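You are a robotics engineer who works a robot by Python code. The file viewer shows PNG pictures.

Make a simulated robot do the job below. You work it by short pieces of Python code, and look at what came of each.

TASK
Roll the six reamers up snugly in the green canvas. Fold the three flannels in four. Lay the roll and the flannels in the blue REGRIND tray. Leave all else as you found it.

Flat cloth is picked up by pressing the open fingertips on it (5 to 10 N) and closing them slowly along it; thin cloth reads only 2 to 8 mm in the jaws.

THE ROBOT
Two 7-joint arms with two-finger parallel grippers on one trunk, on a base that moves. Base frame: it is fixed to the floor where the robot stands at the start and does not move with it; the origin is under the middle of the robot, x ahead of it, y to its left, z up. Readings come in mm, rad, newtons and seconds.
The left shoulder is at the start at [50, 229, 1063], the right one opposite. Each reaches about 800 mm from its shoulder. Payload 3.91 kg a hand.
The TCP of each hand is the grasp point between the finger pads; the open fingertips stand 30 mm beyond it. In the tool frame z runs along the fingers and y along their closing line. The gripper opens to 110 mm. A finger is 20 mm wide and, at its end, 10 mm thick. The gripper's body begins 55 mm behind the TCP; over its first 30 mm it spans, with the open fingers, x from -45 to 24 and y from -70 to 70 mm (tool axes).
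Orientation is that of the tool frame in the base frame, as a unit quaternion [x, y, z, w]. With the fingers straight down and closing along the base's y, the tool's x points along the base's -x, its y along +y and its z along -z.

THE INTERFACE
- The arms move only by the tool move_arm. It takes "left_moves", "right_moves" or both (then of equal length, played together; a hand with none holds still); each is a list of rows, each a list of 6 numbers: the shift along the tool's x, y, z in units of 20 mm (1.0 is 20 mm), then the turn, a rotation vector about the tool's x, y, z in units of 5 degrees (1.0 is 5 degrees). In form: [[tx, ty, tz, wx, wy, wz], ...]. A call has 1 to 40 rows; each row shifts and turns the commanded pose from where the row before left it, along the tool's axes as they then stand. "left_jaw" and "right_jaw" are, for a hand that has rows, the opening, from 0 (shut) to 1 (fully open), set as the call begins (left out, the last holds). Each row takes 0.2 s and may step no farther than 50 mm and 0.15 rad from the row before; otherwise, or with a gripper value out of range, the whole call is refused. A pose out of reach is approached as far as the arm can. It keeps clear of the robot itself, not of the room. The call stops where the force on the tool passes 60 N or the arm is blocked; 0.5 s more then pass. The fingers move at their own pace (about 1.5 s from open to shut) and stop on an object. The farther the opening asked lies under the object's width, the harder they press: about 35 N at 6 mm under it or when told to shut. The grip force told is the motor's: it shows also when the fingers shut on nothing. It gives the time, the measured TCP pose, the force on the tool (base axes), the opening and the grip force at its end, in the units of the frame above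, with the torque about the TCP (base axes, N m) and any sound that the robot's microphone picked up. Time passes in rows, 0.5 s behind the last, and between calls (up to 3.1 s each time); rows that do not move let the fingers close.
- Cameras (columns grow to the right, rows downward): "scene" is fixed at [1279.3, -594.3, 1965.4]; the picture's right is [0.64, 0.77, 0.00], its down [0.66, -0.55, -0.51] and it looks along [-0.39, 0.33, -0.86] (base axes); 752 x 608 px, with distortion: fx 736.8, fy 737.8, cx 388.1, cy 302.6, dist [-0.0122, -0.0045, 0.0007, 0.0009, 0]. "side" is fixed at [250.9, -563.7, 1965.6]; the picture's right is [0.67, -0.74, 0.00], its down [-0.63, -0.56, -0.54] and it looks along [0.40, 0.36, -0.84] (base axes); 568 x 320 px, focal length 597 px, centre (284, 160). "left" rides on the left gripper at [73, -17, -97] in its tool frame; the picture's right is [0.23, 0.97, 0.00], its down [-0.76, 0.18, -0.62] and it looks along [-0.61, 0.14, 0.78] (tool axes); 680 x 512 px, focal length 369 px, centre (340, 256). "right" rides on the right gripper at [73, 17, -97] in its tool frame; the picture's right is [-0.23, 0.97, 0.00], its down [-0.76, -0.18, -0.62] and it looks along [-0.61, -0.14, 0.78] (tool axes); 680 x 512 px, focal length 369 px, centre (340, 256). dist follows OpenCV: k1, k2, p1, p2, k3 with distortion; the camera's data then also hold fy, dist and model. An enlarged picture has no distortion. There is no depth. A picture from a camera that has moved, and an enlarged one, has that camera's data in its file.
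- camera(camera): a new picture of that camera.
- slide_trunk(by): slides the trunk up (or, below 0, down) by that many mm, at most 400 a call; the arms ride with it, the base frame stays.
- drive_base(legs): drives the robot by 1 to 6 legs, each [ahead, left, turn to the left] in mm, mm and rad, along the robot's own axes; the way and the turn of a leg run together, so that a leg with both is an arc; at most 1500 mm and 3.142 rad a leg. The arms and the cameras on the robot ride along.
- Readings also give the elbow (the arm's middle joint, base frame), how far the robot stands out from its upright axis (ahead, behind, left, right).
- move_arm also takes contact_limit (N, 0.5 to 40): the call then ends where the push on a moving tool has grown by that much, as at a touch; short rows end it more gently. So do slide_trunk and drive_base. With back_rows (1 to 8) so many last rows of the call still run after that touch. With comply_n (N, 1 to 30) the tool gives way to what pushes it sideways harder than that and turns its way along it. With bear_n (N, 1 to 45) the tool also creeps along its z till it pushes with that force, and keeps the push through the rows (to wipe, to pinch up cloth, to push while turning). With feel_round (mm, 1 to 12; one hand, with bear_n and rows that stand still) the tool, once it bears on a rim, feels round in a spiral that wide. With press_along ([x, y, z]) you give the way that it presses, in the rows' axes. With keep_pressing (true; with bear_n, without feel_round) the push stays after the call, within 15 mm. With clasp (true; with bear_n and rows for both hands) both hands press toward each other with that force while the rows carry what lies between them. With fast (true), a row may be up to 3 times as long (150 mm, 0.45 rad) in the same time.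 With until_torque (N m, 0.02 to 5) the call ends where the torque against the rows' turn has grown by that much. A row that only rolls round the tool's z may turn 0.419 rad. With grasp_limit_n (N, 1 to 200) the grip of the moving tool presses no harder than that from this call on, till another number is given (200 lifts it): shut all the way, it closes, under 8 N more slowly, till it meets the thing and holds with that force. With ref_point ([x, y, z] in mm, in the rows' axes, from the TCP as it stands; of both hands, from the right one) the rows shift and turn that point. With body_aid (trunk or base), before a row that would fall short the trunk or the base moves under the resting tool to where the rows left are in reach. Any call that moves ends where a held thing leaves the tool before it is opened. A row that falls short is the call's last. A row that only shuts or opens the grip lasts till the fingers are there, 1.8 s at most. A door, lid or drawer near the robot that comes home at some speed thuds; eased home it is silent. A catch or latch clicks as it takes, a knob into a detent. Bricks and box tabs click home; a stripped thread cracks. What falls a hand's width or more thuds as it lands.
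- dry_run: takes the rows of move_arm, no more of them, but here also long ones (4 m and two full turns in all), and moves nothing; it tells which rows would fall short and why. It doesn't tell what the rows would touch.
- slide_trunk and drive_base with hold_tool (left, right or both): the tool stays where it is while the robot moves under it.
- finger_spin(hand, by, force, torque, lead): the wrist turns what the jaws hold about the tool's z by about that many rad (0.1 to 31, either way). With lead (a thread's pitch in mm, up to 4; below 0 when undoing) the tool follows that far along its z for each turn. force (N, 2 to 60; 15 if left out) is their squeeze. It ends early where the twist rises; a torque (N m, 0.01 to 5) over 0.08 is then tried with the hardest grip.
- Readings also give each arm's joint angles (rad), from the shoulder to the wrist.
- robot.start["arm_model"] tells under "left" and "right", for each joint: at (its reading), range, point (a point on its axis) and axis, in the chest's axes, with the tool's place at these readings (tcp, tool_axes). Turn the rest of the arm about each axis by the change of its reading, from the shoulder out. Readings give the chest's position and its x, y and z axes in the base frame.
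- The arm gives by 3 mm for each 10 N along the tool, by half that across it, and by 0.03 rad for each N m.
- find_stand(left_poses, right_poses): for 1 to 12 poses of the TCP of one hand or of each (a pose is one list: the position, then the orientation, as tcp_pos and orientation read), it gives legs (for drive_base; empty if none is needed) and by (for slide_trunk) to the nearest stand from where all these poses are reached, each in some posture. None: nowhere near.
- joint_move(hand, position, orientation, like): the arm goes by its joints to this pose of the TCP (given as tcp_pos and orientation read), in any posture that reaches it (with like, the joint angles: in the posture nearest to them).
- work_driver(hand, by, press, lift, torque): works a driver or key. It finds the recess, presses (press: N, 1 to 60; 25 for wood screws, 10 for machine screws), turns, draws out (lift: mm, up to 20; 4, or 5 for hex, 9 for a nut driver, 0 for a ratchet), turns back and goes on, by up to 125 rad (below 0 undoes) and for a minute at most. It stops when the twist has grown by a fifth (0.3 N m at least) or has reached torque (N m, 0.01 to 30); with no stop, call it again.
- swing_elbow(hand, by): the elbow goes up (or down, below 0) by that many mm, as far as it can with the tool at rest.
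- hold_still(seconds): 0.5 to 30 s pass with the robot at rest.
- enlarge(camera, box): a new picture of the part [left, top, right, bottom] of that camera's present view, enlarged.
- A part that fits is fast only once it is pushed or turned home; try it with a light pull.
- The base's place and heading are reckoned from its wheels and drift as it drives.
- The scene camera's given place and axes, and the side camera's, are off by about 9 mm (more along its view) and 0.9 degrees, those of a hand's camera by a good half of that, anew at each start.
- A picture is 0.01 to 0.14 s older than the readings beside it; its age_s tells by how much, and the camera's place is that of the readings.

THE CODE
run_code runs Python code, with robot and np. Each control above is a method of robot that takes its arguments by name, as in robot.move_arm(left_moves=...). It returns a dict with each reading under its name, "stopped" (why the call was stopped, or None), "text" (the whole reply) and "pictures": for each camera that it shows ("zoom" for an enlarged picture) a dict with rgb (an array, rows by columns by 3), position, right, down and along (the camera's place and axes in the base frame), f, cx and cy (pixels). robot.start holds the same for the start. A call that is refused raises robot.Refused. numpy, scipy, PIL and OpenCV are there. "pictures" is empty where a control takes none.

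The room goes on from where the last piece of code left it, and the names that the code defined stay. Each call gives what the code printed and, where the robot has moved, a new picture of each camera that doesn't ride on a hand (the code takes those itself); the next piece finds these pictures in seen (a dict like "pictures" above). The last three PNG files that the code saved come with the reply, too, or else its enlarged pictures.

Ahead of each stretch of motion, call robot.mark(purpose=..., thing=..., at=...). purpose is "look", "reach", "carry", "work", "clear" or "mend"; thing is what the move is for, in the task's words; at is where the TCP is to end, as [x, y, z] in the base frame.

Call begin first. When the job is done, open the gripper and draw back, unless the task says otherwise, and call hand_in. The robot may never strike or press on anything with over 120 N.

Request:
begin()

```text
The code runs in /workdir/runs/start0.
time_s: 0.0
left_tcp_pos: [438.4, 171.9, 967.5]
left_orientation: [0.002, 1.0, -0.004, -0.002]
left_wrist_force: [0.0, 0.0, 0.0]
left_moment: [0.0, 0.0, 0.0]
left_gripper_width: 110.1
left_grip_force: 0.1
left_joint angles: [1.784, 0.756, -1.539, 1.827, 1.775, -1.696, 1.084]
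left_elbow: [284.0, 427.1, 1114.0]
right_tcp_pos: [369.6, -189.7, 987.0]
right_orientation: [-0.003, 1.0, 0.001, 0.003]
right_wrist_force: [0.0, 0.0, 0.0]
right_moment: [0.0, 0.0, 0.0]
right_gripper_width: 110.1
right_grip_force: 0.1
right_joint angles: [1.916, 0.906, -1.573, 2.091, -1.253, 1.693, -1.944]
right_elbow: [244.9, -461.0, 1132.9]
trunk travel left (down, up): [-283.0, 220.0]
robot x, y, heading: [-1.7, 0.0, 0.0]
stands out: [480.0, 300.0, 480.0, 520.0]
chest position: [-0.1, -0.0, 1063.1]
chest axes: [[1.0, 0.0, 0.0], [0.0, 1.0, 0.0], [0.0, 0.0, 1.0]]
at 0 s; pictures: scene, side
```

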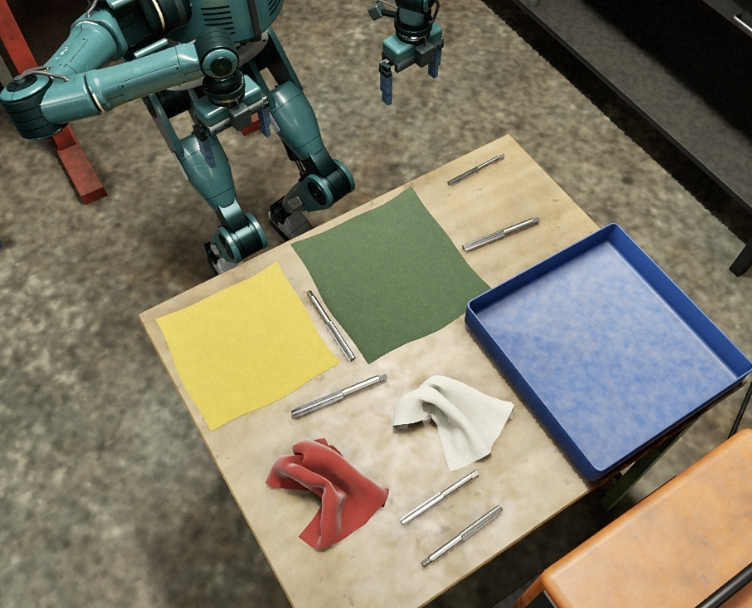

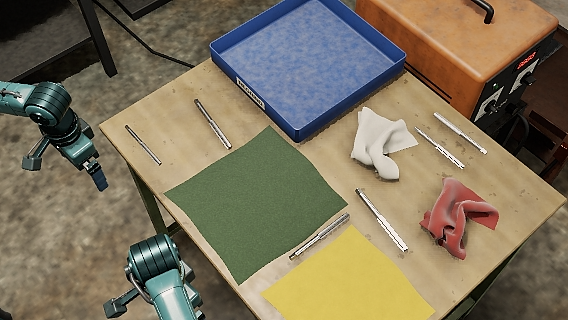

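```python
print(robot.start.keys())
for k,v in robot.start['pictures'].items():
    print(k,{a:b for a,b in v.items() if a!='rgb'}, v['rgb'].shape)
print(robot.start['arm_model'])
print(robot.start['text'])
z1=robot.enlarge(camera='scene',box=[130,180,430,440])
z2=robot.enlarge(camera='scene',box=[240,360,550,608])
z3=robot.enlarge(camera='scene',box=[400,110,752,400])
for z in (z1,z2,z3):
    print({a:b for a,b in z['pictures']['zoom'].items() if a!='rgb'},z['pictures']['zoom']['rgb'].shape)
```

```text
dict_keys(['stopped', 'text', 'time_s', 'left_tcp_pos', 'left_orientation', 'left_wrist_force', 'left_moment', 'left_gripper_width', 'left_grip_force', 'left_joint angles', 'left_elbow', 'right_tcp_pos', 'right_orientation', 'right_wrist_force', 'right_moment', 'right_gripper_width', 'right_grip_force', 'right_joint angles', 'right_elbow', 'trunk travel left (down, up)', 'robot x, y, heading', 'stands out', 'chest position', 'chest axes', 'pictures', 'arm_model'])
scene {'position': array([1279.3, -594.3, 1965.4]), 'right': array([0.6414, 0.7672, 0.    ]), 'down': array([ 0.6591, -0.5511, -0.5117]), 'along': array([-0.3926,  0.3282, -0.8591]), 'f': 736.8, 'cx': 388.1, 'cy': 302.6, 'fy': 737.8, 'dist': array([-0.0122, -0.0045,  0.0007,  0.0009,  0.    ]), 'model': 'radial', 'age_s': 0.106} (608, 752, 3)
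right {'position': array([ 295.2, -173.1, 1084.3]), 'right': array([0.2202, 0.9755, 0.004 ]), 'down': array([ 0.7602, -0.1742,  0.6259]), 'along': array([ 0.6112, -0.1348, -0.7799]), 'f': 369.2, 'cx': 340.0, 'cy': 256.0, 'age_s': 0.117} (512, 680, 3)
left {'position': array([ 365.4,  156.3, 1063.9]), 'right': array([-0.2246,  0.9744, -0.0066]), 'down': array([0.7651, 0.1805, 0.6181]), 'along': array([ 0.6035,  0.1337, -0.7861]), 'f': 369.2, 'cx': 340.0, 'cy': 256.0, 'age_s': 0.128} (512, 680, 3)
side {'position': array([ 250.9, -563.7, 1965.6]), 'right': array([ 0.6691, -0.7431,  0.    ]), 'down': array([-0.6267, -0.5643, -0.5374]), 'along': array([ 0.3993,  0.3596, -0.8434]), 'f': 597.1, 'cx': 284.0, 'cy': 160.0, 'age_s': 0.113} (320, 568, 3)
{'left': {'at': [1.7839, 0.75573, -1.5399, 1.82649, 1.77448, -1.69611, 1.08437], 'range': [[-1.15192, 2.96706], [-0.40143, 2.56563], [-2.56563, 2.56563], [0.03491, 2.51327], [-2.86234, 2.86234], [-2.00713, 2.00713], [-3.00197, 3.00197]], 'point': [[50.0, 164.6, 0.0], [50.0, 229.0, 0.0], [116.1, 292.8, 14.3], [283.8, 427.1, 51.2], [345.2, 352.5, 67.6], [439.5, 173.5, 94.3], [439.3, 173.0, 39.3]], 'axis': [[0.0, -1.0, 0.0], [-0.2116, 0.0, 0.9774], [-0.7112, -0.6859, -0.154], [0.2322, -0.0225, -0.9724], [-0.462, 0.8772, -0.1306], [-0.8852, -0.4651, 0.0073], [0.0038, 0.0085, 1.0]], 'slides': [False, False, False, False, False, False, False], 'tcp': [438.7, 171.9, -95.7], 'tool_axes': [[-1.0, 0.0026, 0.0038], [0.0026, 1.0, -0.0085], [-0.0038, -0.0085, -1.0]]}, 'right': {'at': [1.91585, 0.90635, -1.57184, 2.0916, -1.25384, 1.69314, -1.94377], 'range': [[-1.15192, 2.96706], [-0.40143, 2.56563], [-2.56563, 2.56563], [0.03491, 2.51327], [-2.86234, 2.86234], [-2.00713, 2.00713], [-3.00197, 3.00197]], 'point': [[50.0, -164.6, 0.0], [50.0, -229.0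, 0.0], [104.0, -302.2, 19.4], [244.7, -460.7, 70.0], [296.2, -379.3, 88.4], [368.4, -190.3, 114.1], [368.7, -190.1, 59.1]], 'axis': [[0.0, -1.0, 0.0], [0.3383, 0.0, -0.9411], [0.5803, -0.7873, 0.2086], [-0.3375, 0.0006, 0.9413], [0.3542, 0.9266, 0.1264], [-0.9339, 0.3576, -0.004], [0.0053, 0.0026, -1.0]], 'slides': [False, False, False, False, False, False, False], 'tcp': [369.4, -189.8, -75.9], 'tool_axes': [[-1.0, -0.0072, -0.0053], [-0.0073, 1.0, 0.0026], [0.0053, 0.0026, -1.0]]}}
time_s: 0.0
left_tcp_pos: [438.4, 171.9, 967.5]
left_orientation: [0.002, 1.0, -0.004, -0.002]
left_wrist_force: [0.0, 0.0, 0.0]
left_moment: [0.0, 0.0, 0.0]
left_gripper_width: 110.1
left_grip_force: 0.1
left_joint angles: [1.784, 0.756, -1.539, 1.827, 1.775, -1.696, 1.084]
left_elbow: [284.0, 427.1, 1114.0]
right_tcp_pos: [369.6, -189.7, 987.0]
right_orientation: [-0.003, 1.0, 0.001, 0.003]
right_wrist_force: [0.0, 0.0, 0.0]
right_moment: [0.0, 0.0, 0.0]
right_gripper_width: 110.1
right_grip_force: 0.1
right_joint angles: [1.916, 0.906, -1.573, 2.091, -1.253, 1.693, -1.944]
right_elbow: [244.9, -461.0, 1132.9]
trunk travel left (down, up): [-283.0, 220.0]
robot x, y, heading: [-1.7, 0.0, 0.0]
stands out: [480.0, 300.0, 480.0, 520.0]
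chest position: [-0.1, -0.0, 1063.1]
chest axes: [[1.0, 0.0, 0.0], [0.0, 1.0, 0.0], [0.0, 0.0, 1.0]]
{'position': array([1279.3, -594.3, 1965.4]), 'right': array([0.6414, 0.7672, 0.    ]), 'down': array([ 0.6591, -0.5511, -0.5117]), 'along': array([-0.3926,  0.3282, -0.8591]), 'f': 1713.4, 'cx': 628.2, 'cy': 285.6, 'age_s': 0.106} (605, 752, 3)
{'position': array([1279.3, -594.3, 1965.4]), 'right': array([0.6414, 0.7672, 0.    ]), 'down': array([ 0.6591, -0.5511, -0.5117]), 'along': array([-0.3926,  0.3282, -0.8591]), 'f': 1783.6, 'cx': 359.6, 'cy': -136.7, 'age_s': 0.106} (605, 752, 3)
{'position': array([1279.3, -594.3, 1965.4]), 'right': array([0.6414, 0.7672, 0.    ]), 'down': array([ 0.6591, -0.5511, -0.5117]), 'along': array([-0.3926,  0.3282, -0.8591]), 'f': 1535.2, 'cx': -16.8, 'cy': 402.4, 'age_s': 0.106} (605, 752, 3)
at 0 s; pictures: 002_zoom.png, 003_zoom.png, 004_zoom.png
```

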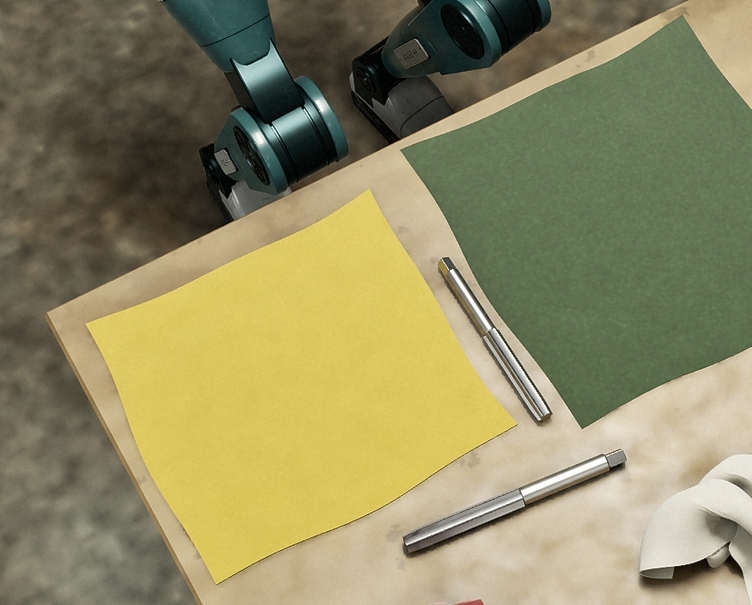

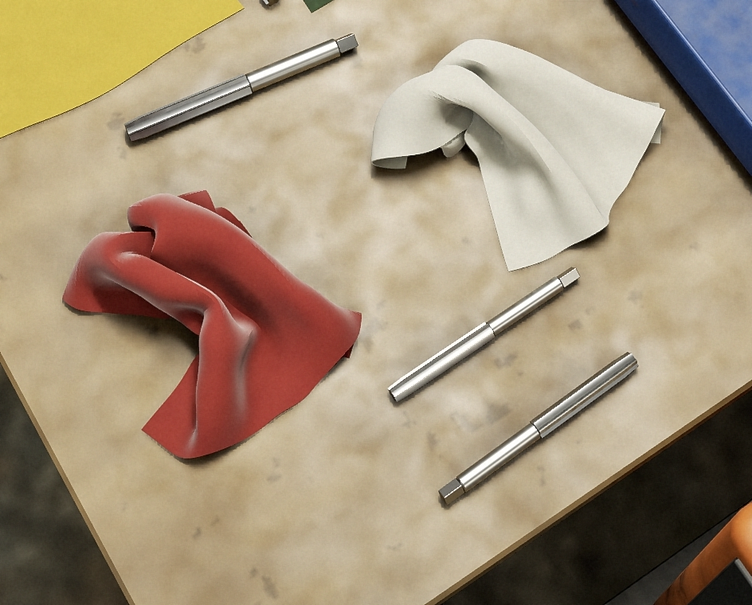

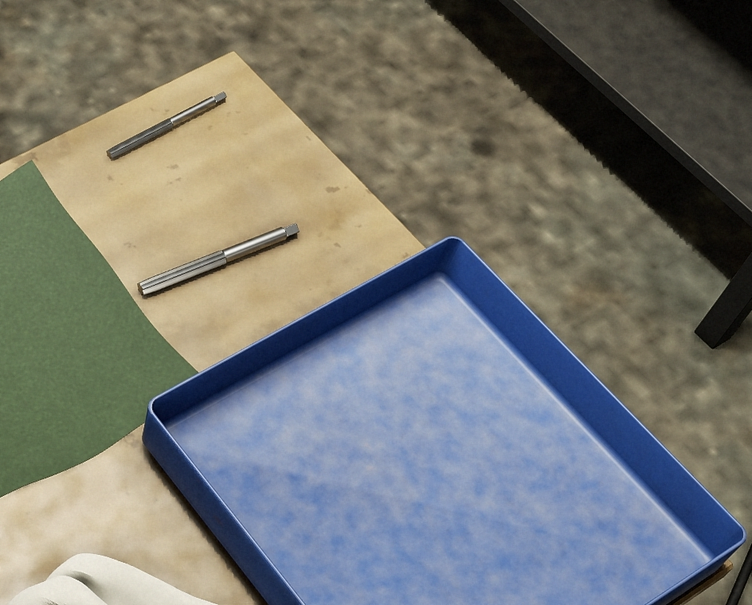

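```python
import cv2, os
from PIL import Image
from scipy.spatial.transform import Rotation as Rot
np.set_printoptions(precision=1,suppress=True)
def save(name,rgb): Image.fromarray(np.ascontiguousarray(rgb).astype(np.uint8)).save(name)
P0=robot.start['pictures']
save('h.png',np.hstack([P0['left']['rgb'],P0['right']['rgb']]))
zs=robot.enlarge(camera='side',box=[90,60,370,320])['pictures']['zoom']
save('s1.png',zs['rgb'])
zs2=robot.enlarge(camera='side',box=[300,60,568,320])['pictures']['zoom']
save('s2.png',zs2['rgb'])
def ray(c,u,v):
    if 'dist' in c:
        K=np.array([[c['f'],0,c['cx']],[0,c['fy'],c['cy']],[0,0,1]])
        x,y=cv2.undistortPoints(np.array([[[u,v]]],float),K,np.array(c['dist']))[0,0]
    else:
        x=(u-c['cx'])/c['f'];y=(v-c['cy'])/c['f']
    d=c['right']*x+c['down']*y+c['along']
    return np.array(c['position'],float),d/np.linalg.norm(d)
def onz(c,u,v,z):
    o,d=ray(c,u,v); return o+d*(z-o[2])/d[2]
def tri(*obs):
    A=np.zeros((3,3));b=np.zeros(3);R=[]
    for c,u,v in obs:
        o,d=ray(c,u,v);M=np.eye(3)-np.outer(d,d);A+=M;b+=M@o;R.append((o,M))
    p=np.linalg.solve(A,b)
    return p,[round(float(np.linalg.norm(M@(p-o))),1) for o,M in R]
def proj(c,P):
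    P=np.asarray(P,float); D=P-c['position']
    x=D@c['right'];y=D@c['down'];z=D@c['along']
    x=x/z;y=y/z
    if 'dist' in c:
        k1,k2,p1,p2,k3=c['dist'];r2=x*x+y*y;s=1+k1*r2+k2*r2*r2+k3*r2**3
        x,y=x*s+2*p1*x*y+p2*(r2+2*x*x),y*s+p1*(r2+2*y*y)+2*p2*x*y
        return np.stack([c['cx']+c['f']*x,c['cy']+c['fy']*y],-1)
    return np.stack([c['cx']+c['f']*x,c['cy']+c['f']*y],-1)
sc=P0['scene'];sd=P0['side']
for n,a,b in [('table near-left',(509,134),(99,126)),('green nl',(412,186),(164,193)),('green nr',(292,244),(239,284)),('green fr',(368,364),(348,204)),('yel nl',(278,262),(262,293)),('yel fl',(339,365),(351,224)),('white c',(450,471),(418,143))]:
    print(n,*tri((sc,*a),(sd,*b)))
```

```text
table near-left [580.8 334.3 784.9] [4.3, 4.3]
green nl [560.   74.4 791.2] [3.9, 3.9]
green nr [ 519.7 -200.3  790.5] [3.6, 3.6]
green fr [ 815.9 -250.   790.1] [3.5, 3.5]
yel nl [ 537.3 -247.4  791.2] [2.2, 2.2]
yel fl [ 783.  -287.3  786.7] [5.8, 5.8]
white c [1053.2 -271.   793.7] [2.8, 2.8]
at 0 s; pictures: h.png, s1.png, s2.png
```

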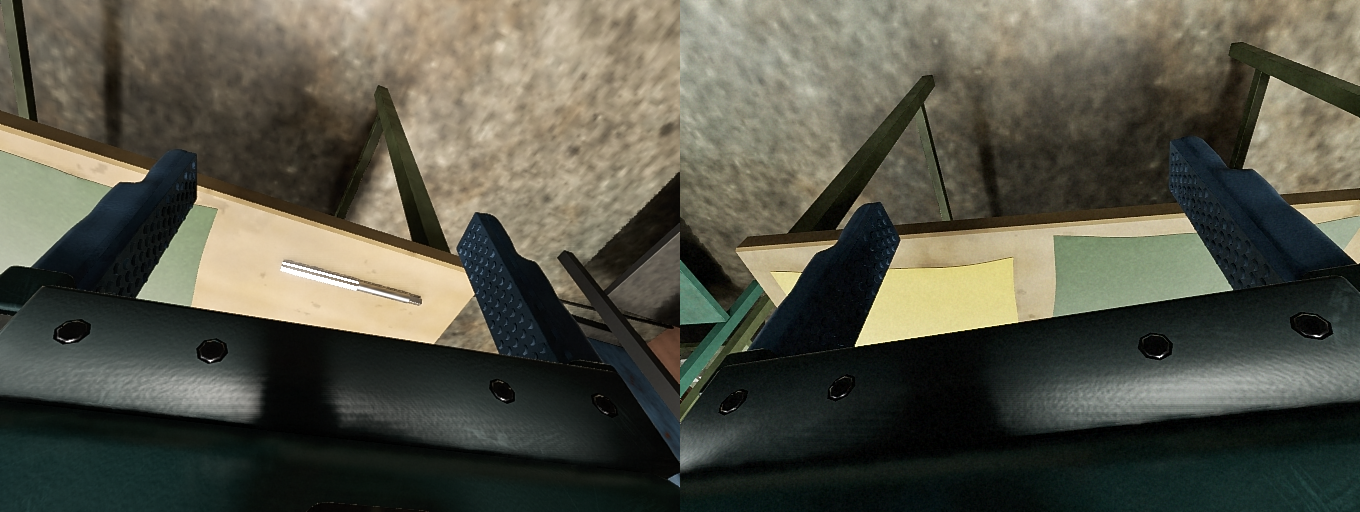

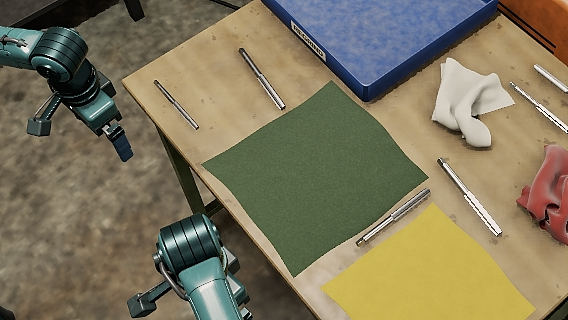

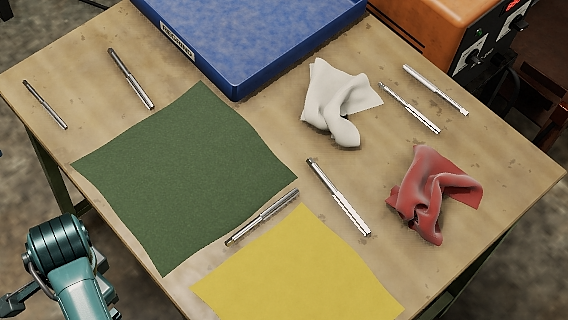

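```python
ZT=790.
def ortho(c,x0=450,x1=1300,y0=-620,y1=400,s=1.0,z=None,grid=50,lab=True):
    # picture: up = +x, left = +y
    z=ZT if z is None else z
    H=int((x1-x0)*s);W=int((y1-y0)*s)
    X=x1-(np.arange(H)+.5)/s;Y=y1-(np.arange(W)+.5)/s
    XX,YY=np.meshgrid(X,Y,indexing='ij')
    uv=proj(c,np.stack([XX,YY,np.full_like(XX,z)],-1)).astype(np.float32)
    im=cv2.remap(c['rgb'],uv[...,0],uv[...,1],cv2.INTER_CUBIC)
    if grid:
        ov=im.copy()
        for x in range(int(np.ceil(x0/grid))*grid,int(x1)+1,grid):
            r=int((x1-x)*s);cv2.line(ov,(0,r),(W,r),(255,255,255) if x%100 else (0,255,255),1)
        for y in range(int(np.ceil(y0/grid))*grid,int(y1)+1,grid):
            r=int((y1-y)*s);cv2.line(ov,(r,0),(r,H),(255,255,255) if y%100 else (0,255,255),1)
        im=cv2.addWeighted(ov,.3,im,.7,0)
        st=grid if grid*s>=45 else 2*grid
        for x in range(int(np.ceil(x0/st))*st,int(x1)+1,st):
            cv2.putText(im,str(x),(2,int((x1-x)*s)-2),0,.42,(255,0,255),1,cv2.LINE_AA)
        for y in range(int(np.ceil(y0/st))*st,int(y1)+1,st):
            cv2.putText(im,str(y),(int((y1-y)*s)+2,12),0,.42,(255,0,255),1,cv2.LINE_AA)
    return im
save('o1.png',ortho(sc,s=1.1));save('o2.png',ortho(sd,s=1.1))
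L0=P0['left'];R0=P0['right']
print('green nl',*tri((sc,412,186),(sd,164,193),(L0,217,208)))
print('green nr',*tri((sc,292,244),(sd,239,284),(R0,1054-680,235)))
print('yel nl',*tri((sc,278,262),(sd,262,293),(R0,1014-680,257)))
for c,u,v in[(L0,217,208),(R0,1054-680,235),(R0,1014-680,257),(R0,771-680,272),(L0,281,266),(L0,421,301),(R0,737-680,249)]:
    print(onz(c,u,v,790))
print(onz(sc,156,318,790),onz(sc,447,183,795),onz(sc,504,156,795),onz(sc,139,314,790))
```

```text
green nl [557.8  81.9 780.1] [6.6, 5.9, 4.1]
green nr [ 517.2 -193.4  779.7] [8.0, 5.2, 7.4]
yel nl [ 535.5 -240.5  779.6] [7.7, 5.1, 8.1]
[548.8  88.4 790. ]
[ 507.6 -185.8  790. ]
[ 525.7 -230.2  790. ]
[ 488.3 -484.8  790. ]
[600.7 150.2 790. ]
[614.4 298.4 790. ]
[ 453.7 -498.7  790. ]
[ 493.7 -493.6  790. ] [603.3 128.  795. ] [625.9 268.9 795. ] [ 466.1 -513.3  790. ]
at 0 s; pictures: o1.png, o2.png
```

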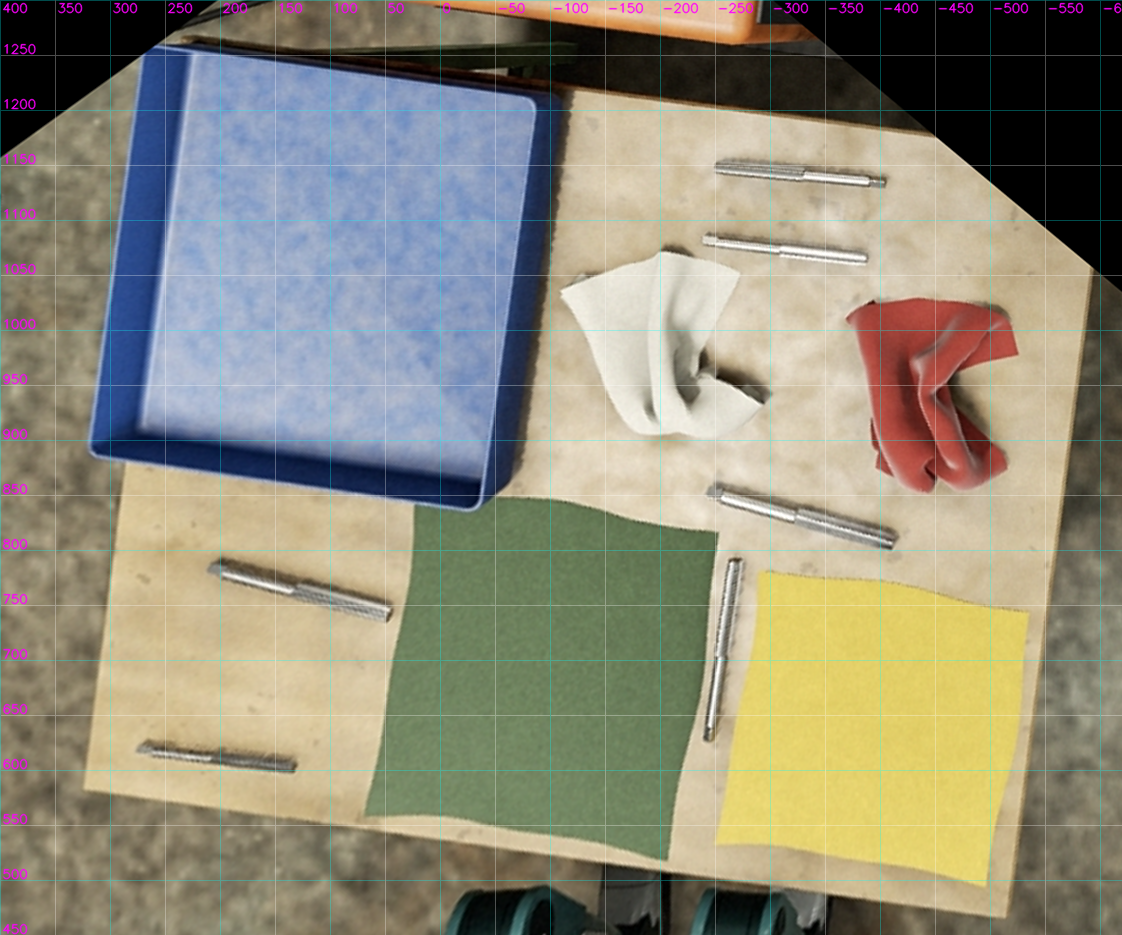

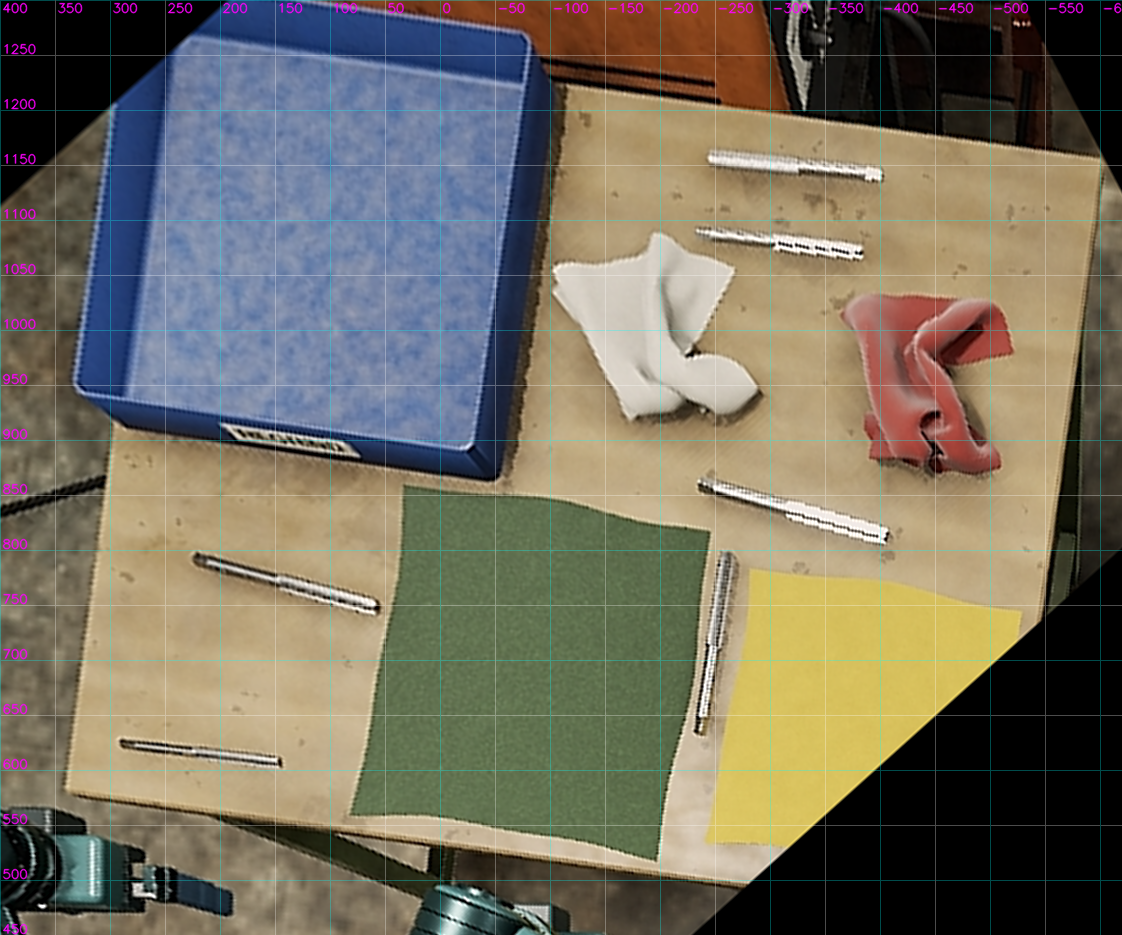

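```python
import time
print(os.cpu_count())
def zoom(cam,box,name=None):
    z=robot.enlarge(camera=cam,box=[int(b) for b in box])['pictures']['zoom']
    if name: save(name,z['rgb'])
    return z
zr=zoom('scene',[255,430,400,560],'a.png')
zw=zoom('scene',[385,365,525,480],'b.png')
zb=zoom('scene',[60,0,400,290],'c.png')
print({a:b for a,b in zb.items() if a!='rgb'})
```

```text
2
{'position': array([1279.3, -594.3, 1965.4]), 'right': array([0.6, 0.8, 0. ]), 'down': array([ 0.7, -0.6, -0.5]), 'along': array([-0.4,  0.3, -0.9]), 'f': 1529.2, 'cx': 706.5, 'cy': 631.5, 'age_s': 0.106}
at 0 s; pictures: a.png, b.png, c.png
```

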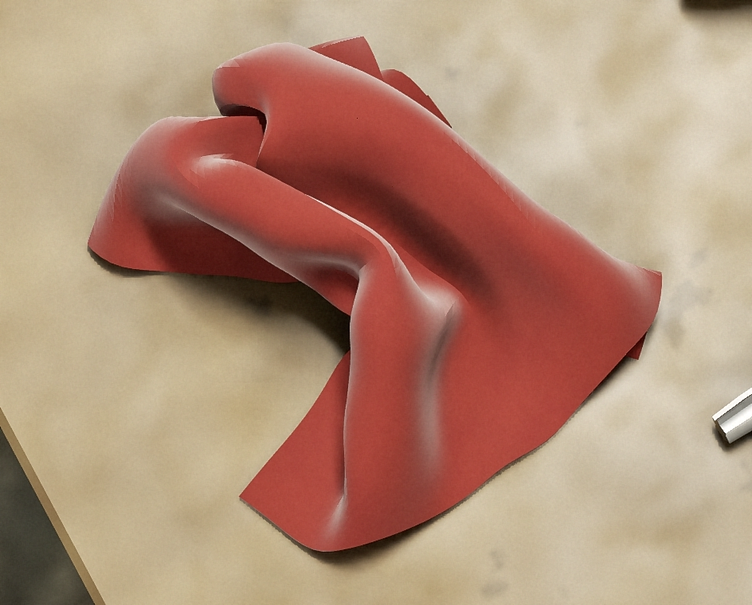

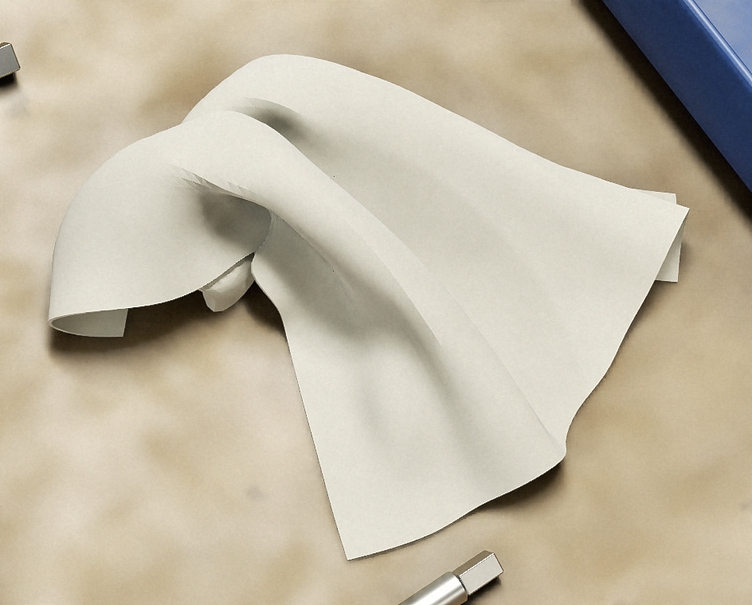

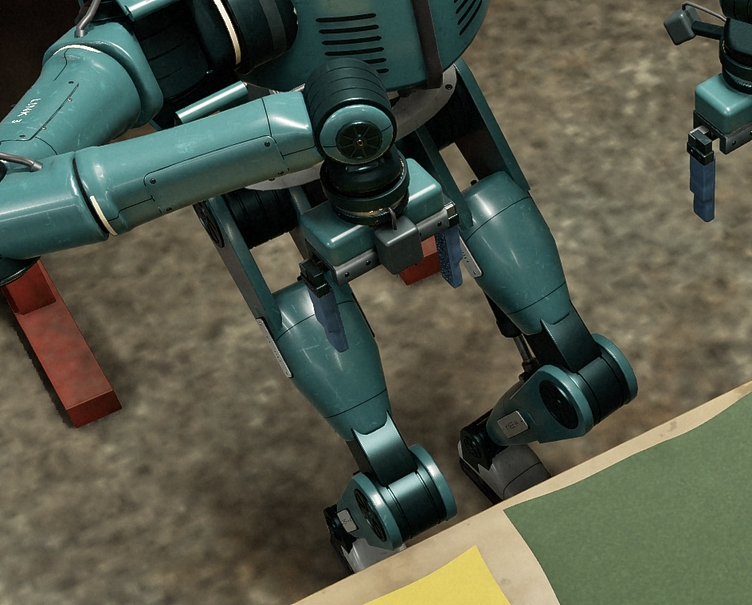

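```python
def mirror_tri(c,pl,pr):
    o1,d1=ray(c,*pl);o2,d2=ray(c,*pr);m=np.array([1,-1,1.]);o2=o2*m;d2=d2*m
    A=np.zeros((3,3));b=np.zeros(3)
    for o,d in((o1,d1),(o2,d2)):
        M=np.eye(3)-np.outer(d,d);A+=M;b+=M@o
    p=np.linalg.solve(A,b);return p,np.linalg.norm((np.eye(3)-np.outer(d1,d1))@(p-o1))
print('knee',mirror_tri(zb,(590,385),(402,492)))
print('knee front',mirror_tri(zb,(610,400),(425,510)))
print('thigh top',mirror_tri(zb,(500,185),(315,290)))
print('thigh low',mirror_tri(zb,(550,300),(360,405)))
def ony(c,u,v,y=0):
    o,d=ray(c,u,v);return o+d*(y-o[1])/d[1]
print('chest stripe',ony(zb,432,80),ony(zb,428,40),ony(zb,420,2),'waist',ony(zb,415,125))
for n,u,v in[('red foot',95,420),('shelf leg',738,272)]:
    print(n,onz(zb if n[0]=='r' else sc,u,v,0))
save('a.png',np.hstack([ortho(sc,-900,1500,-1500,1500,.25,z=0,grid=200),ortho(sd,-900,1500,-1500,1500,.25,z=0,grid=200)]))
AM=robot.start['arm_model']
def fk(h,q):
    m=AM[h];R=np.eye(3);t=np.zeros(3);pts=[];axs=[]
    for i in range(7):
        p=R@np.array(m['point'][i])+t;a=R@np.array(m['axis'][i]);a/=np.linalg.norm(a)
        pts.append(p);axs.append(a)
        Q=Rot.from_rotvec(a*(q[i]-m['at'][i])).as_matrix()
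        R=Q@R;t=Q@(t-p)+p
    return R@np.array(m['tcp'])+t,R@np.array(m['tool_axes']).T,np.array(pts),np.array(axs)
p,R,pts,_=fk('left',AM['left']['at']);print(p,R,np.linalg.norm(np.diff(pts,axis=0),axis=1))
for pose in ([1143,-325,805,0,1,0,0],[1075,-315,805,0,1,0,0],[830,-330,805,0,1,0,0]):
    print(robot.find_stand(right_poses=[pose])['text'])
```

```text
knee (array([139.2, 149. , 359.2]), np.float64(6.033544875256289))
knee front (array([189.5, 146.3, 374.1]), np.float64(4.084107875253852))
thigh top (array([  9.5, 134.8, 622.8]), np.float64(0.5975935652349338))
thigh low (array([ 72.3, 144.8, 470.5]), np.float64(4.608698086765672))
chest stripe [141.1   0.  935.5] [148.3   0.  987.1] [ 146.4    0.  1028.5] waist [ 83.9   0.  841. ]
red foot [-566.2 -350.9    0. ]
shelf leg [1009.6 1085.9    0. ]
[438.7 171.9 -95.7] [[-1.  0. -0.]
 [ 0.  1. -0.]
 [ 0. -0. -1.]] [ 64.4  93.  218.   98.  204.1  55. ]
legs: [[900.0, -900.0, 0.0], [0.0, 0.0, 1.571]]
by: 0.0
legs: [[300.0, -75.0, 0.0], [0.0, 0.0, 1.047]]
by: -100.0
legs: [[300.0, -75.0, 0.0]]
by: 0.0
at 0 s; pictures: scene, side, a.png
```

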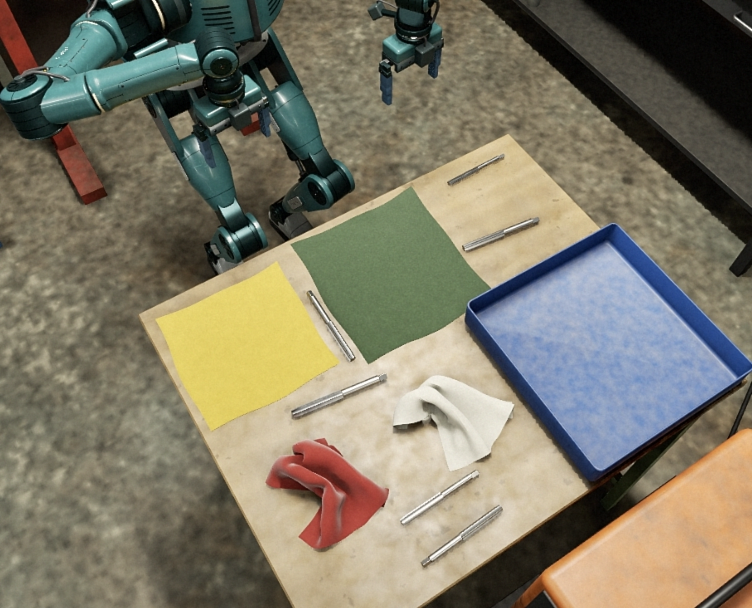

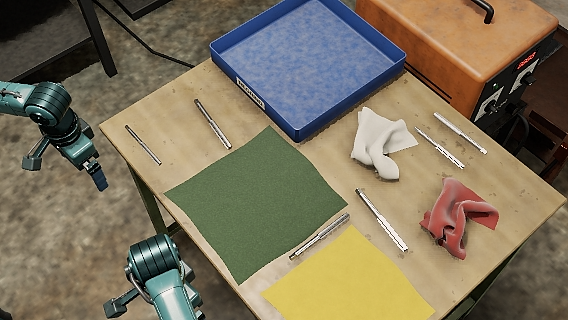

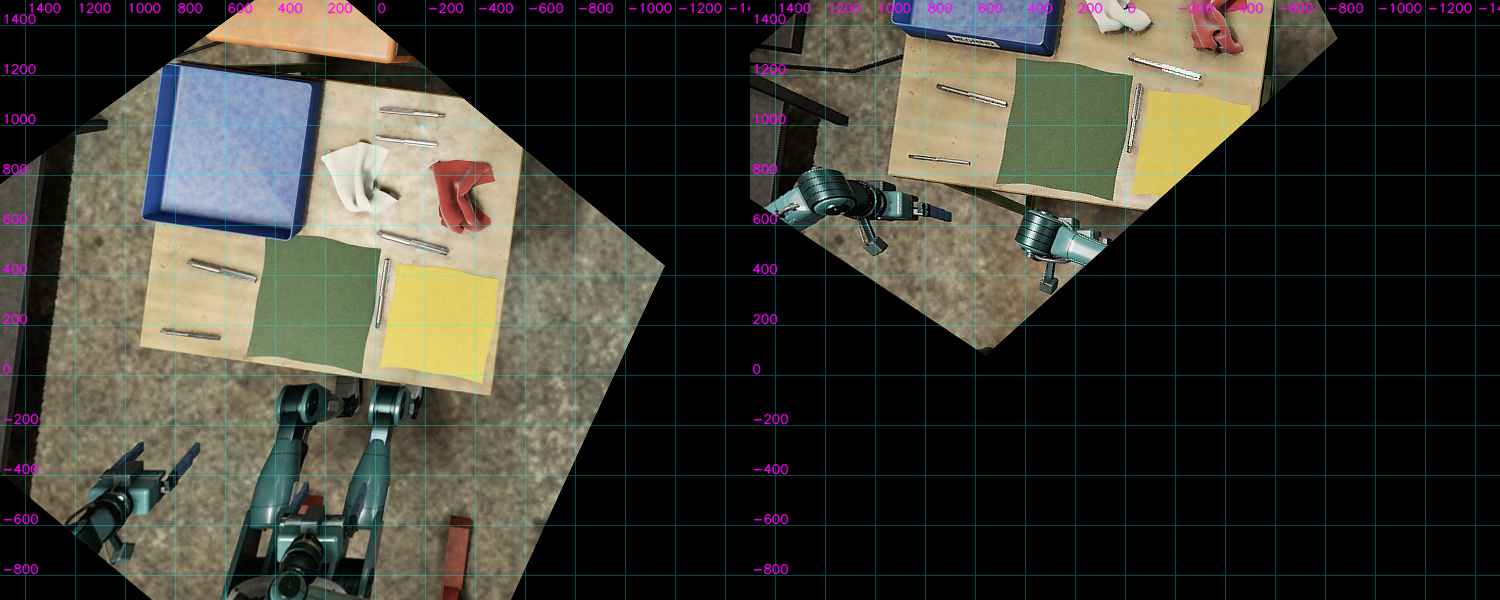

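```python
save('a.png',np.hstack([ortho(R0,-600,1800,-2200,400,.3,z=0,grid=200)]))
zz=zoom('side',[440,0,568,320],'b.png')
zL=zoom('scene',[365,0,465,115]);zR=zoom('scene',[180,60,290,180]);zS=zoom('side',[0,110,160,200])
def cam(c): return {a:b for a,b in c.items() if a!='rgb'}
save('c.png',np.vstack([np.hstack([zL['rgb'],zR['rgb']]),np.hstack([cv2.resize(zS['rgb'],None,fx=2,fy=2,interpolation=cv2.INTER_CUBIC),np.zeros((640,1504-1136,3))])]))
print(zL['rgb'].shape,zS['rgb'].shape,zz['rgb'].shape)
```

```text
(605, 752, 3) (320, 568, 3) (320, 568, 3)
at 0 s; pictures: a.png, b.png, c.png
```

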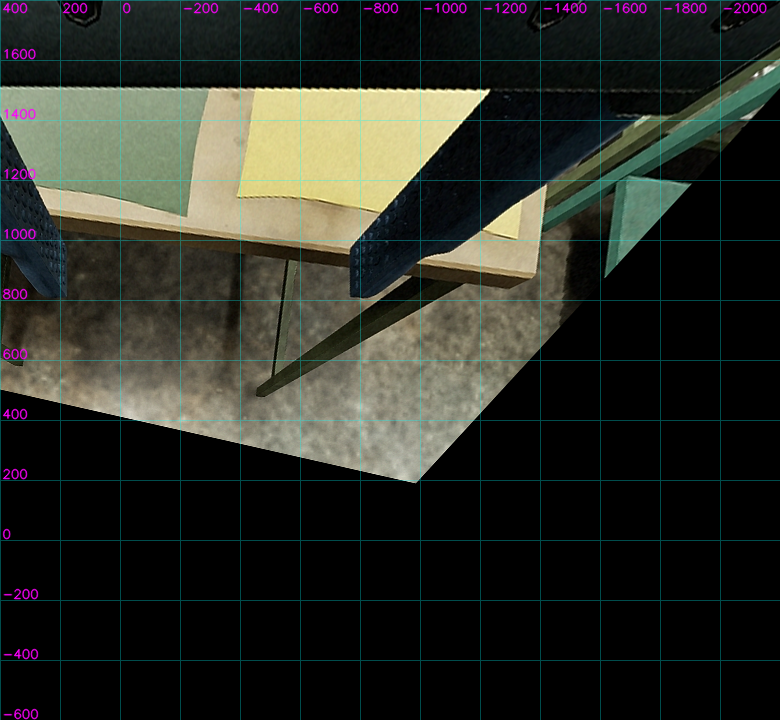

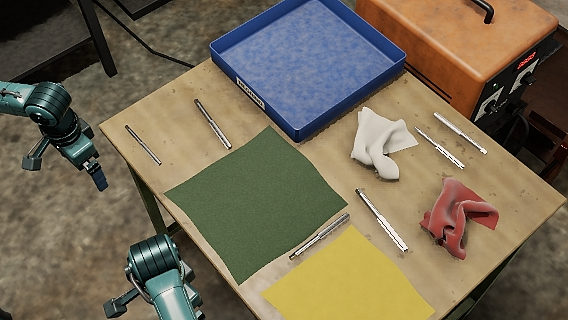

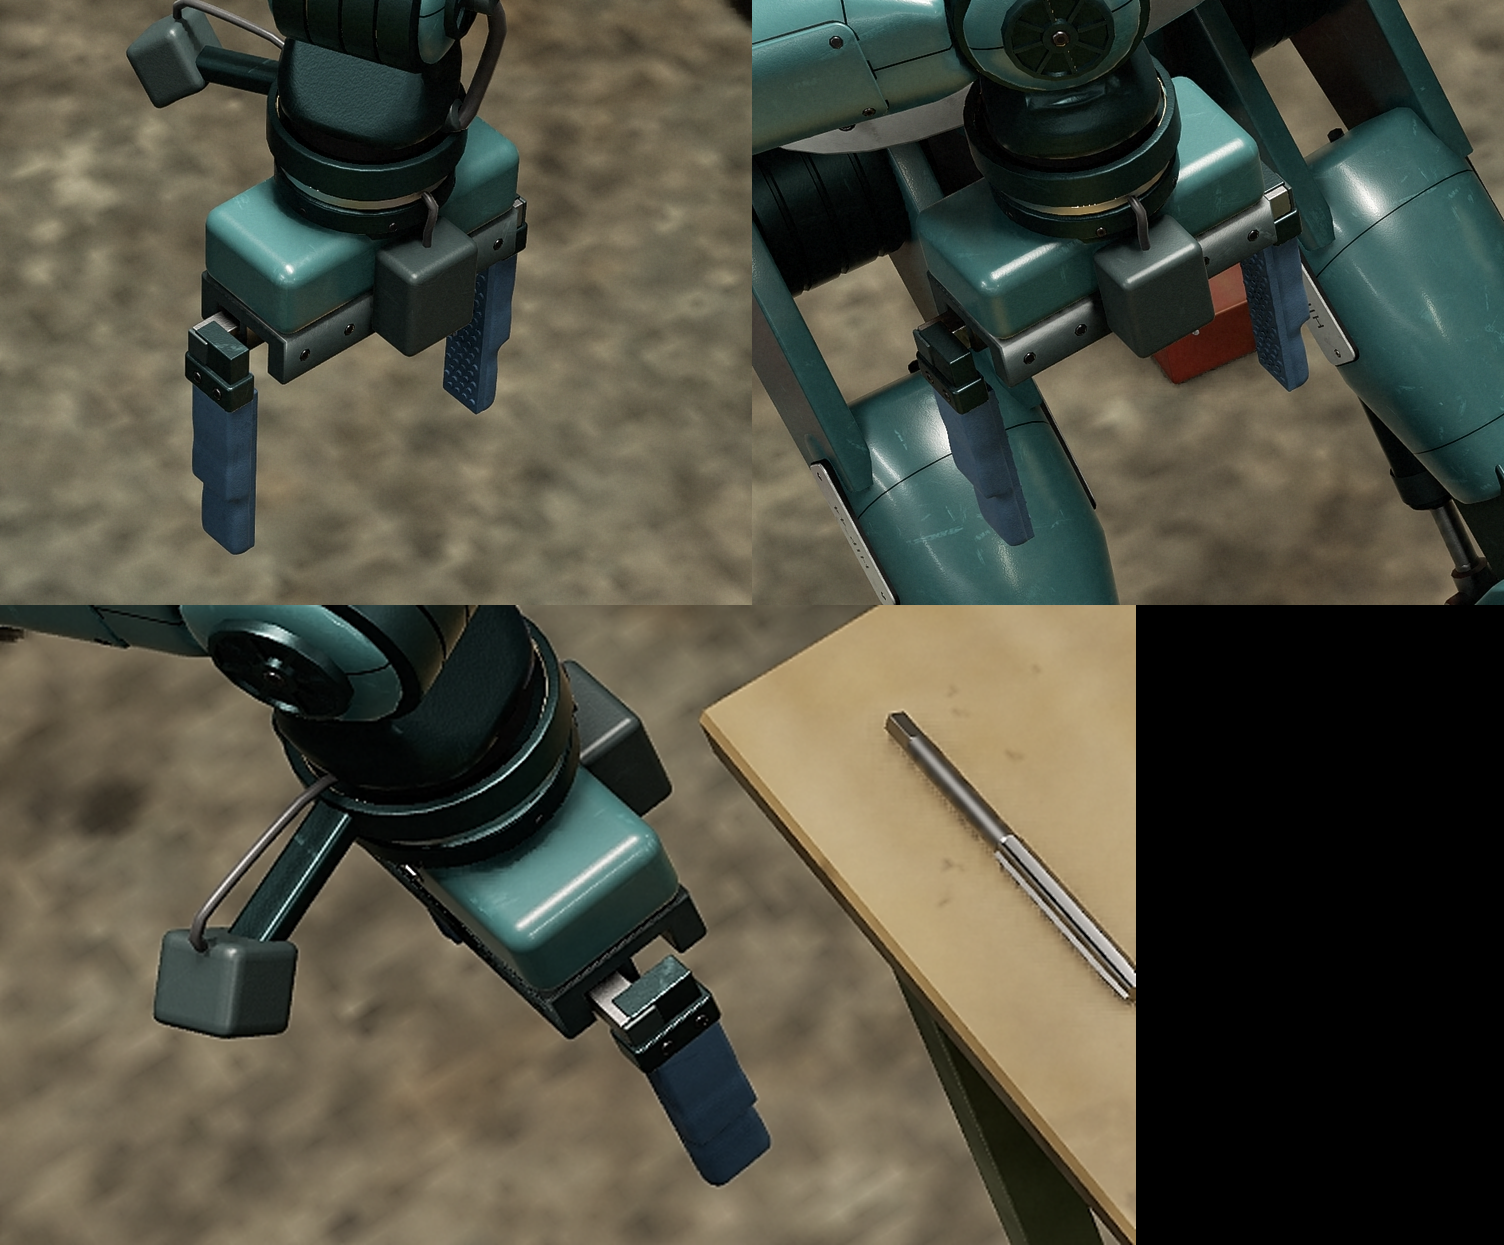

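```python
za=zoom('right',[0,180,200,420]);print(cam(za))
save('a.png',cv2.resize((255*(za['rgb']/255.)**.6),None,fx=1.5,fy=1.5,interpolation=cv2.INTER_CUBIC).clip(0,255))
zz=zoom('side',[400,90,568,200]);z2=zoom('side',[400,210,568,320])
save('b.png',cv2.resize(255*(np.vstack([zz['rgb'],z2['rgb']])/255.)**.55,None,fx=1.5,fy=1.5,interpolation=cv2.INTER_CUBIC).clip(0,255))
```

```text
{'position': array([ 295.2, -173.1, 1084.3]), 'right': array([0.2, 1. , 0. ]), 'down': array([ 0.8, -0.2,  0.6]), 'along': array([ 0.6, -0.1, -0.8]), 'f': 787.6, 'cx': 725.3, 'cy': 162.1, 'age_s': 0.117}
at 0 s; pictures: a.png, b.png
```

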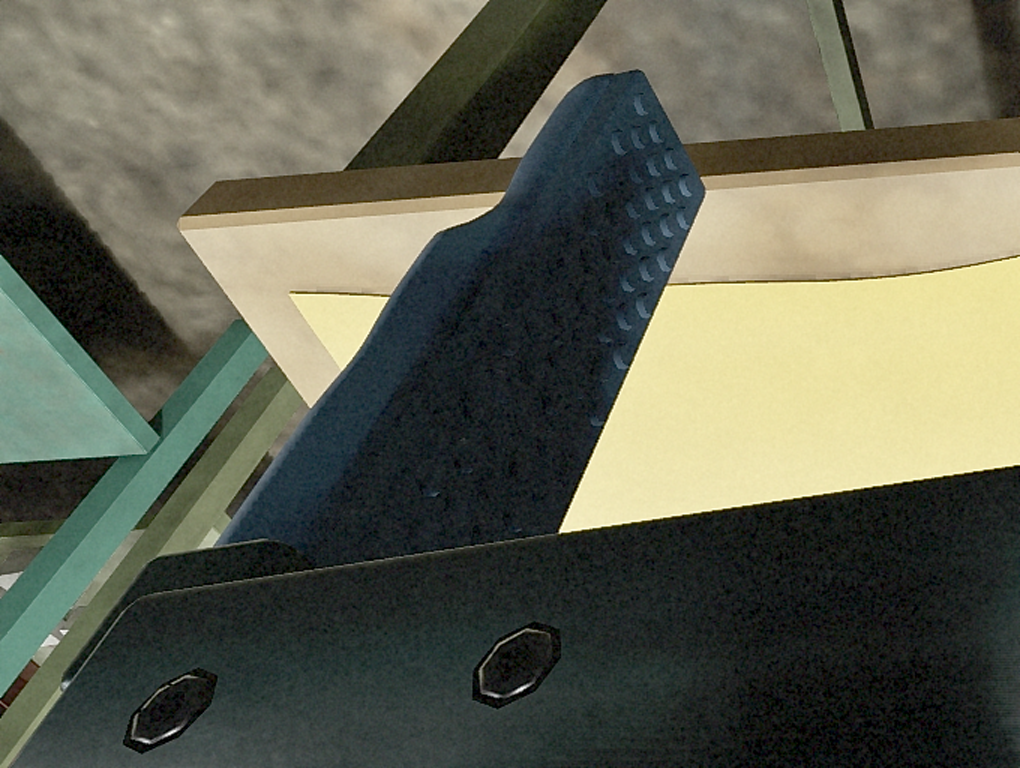

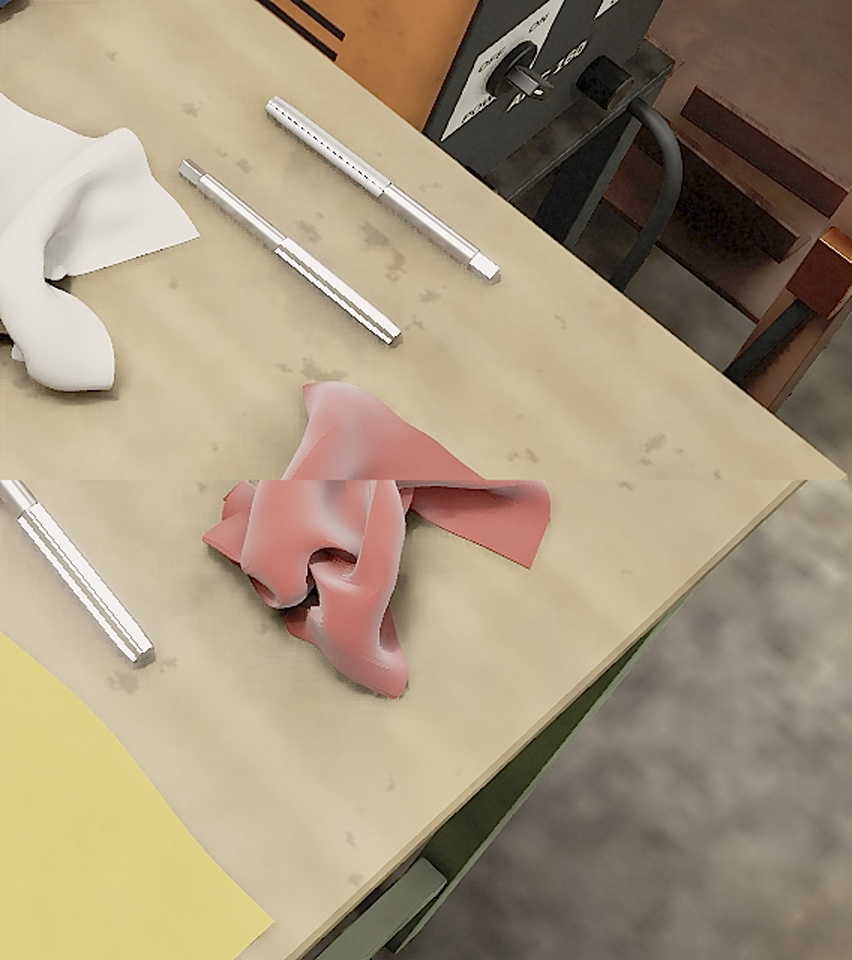

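```python
def crop(c,u,v,r=12,k=10,lab=''):
    M=np.array([[k,0,-(u-r)*k+ (k-1)/2],[0,k,-(v-r)*k+(k-1)/2]],float)
    im=cv2.warpAffine(c['rgb'],M,(2*r*k,2*r*k),flags=cv2.INTER_CUBIC)
    for i in range(-10,11,5):
        p=(r+i)*k
        for j in range(-10,11,5):
            cv2.circle(im,(p,(r+j)*k),1 if (i or j) else 3,(255,0,255),-1)
    cv2.putText(im,f'{lab} {u},{v}',(2,14),0,.5,(255,0,0),1,cv2.LINE_AA)
    return im
def mont(L,n=6):
    L=list(L)
    while len(L)%n: L.append(np.zeros_like(L[0]))
    return np.vstack([np.hstack(L[i:i+n]) for i in range(0,len(L),n)])
C0={'sc':sc,'sd':sd,'L':L0,'R':R0}
F=[('gnl','sc',412,186),('gnl','sd',164,193),('gnl','L',217,208),('gnr','sc',292,244),('gnr','sd',239,284),('gnr','R',374,235),
('ynl','sc',278,262),('ynl','sd',262,293),('ynl','R',334,257),('ynr','sc',156,318),('ynr','R',91,272),('gfr','sc',368,364),
('gfr','sd',348,204),('yfl','sc',339,365),('yfl','sd',351,224),('yfr','sc',212,430),('yfr','sd',435,315),('wc','sc',450,471),
('wc','sd',418,143),('rc','sc',299,536),('rc','sd',496,230),('tnl','sc',509,134),('tnl','sd',99,126),('tnr','sc',139,314),('tnr','R',57,249)]
save('a.png',mont([crop(C0[c],u,v,lab=n+' '+c) for n,c,u,v in F]))
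```

```text
at 0 s; pictures: a.png
```

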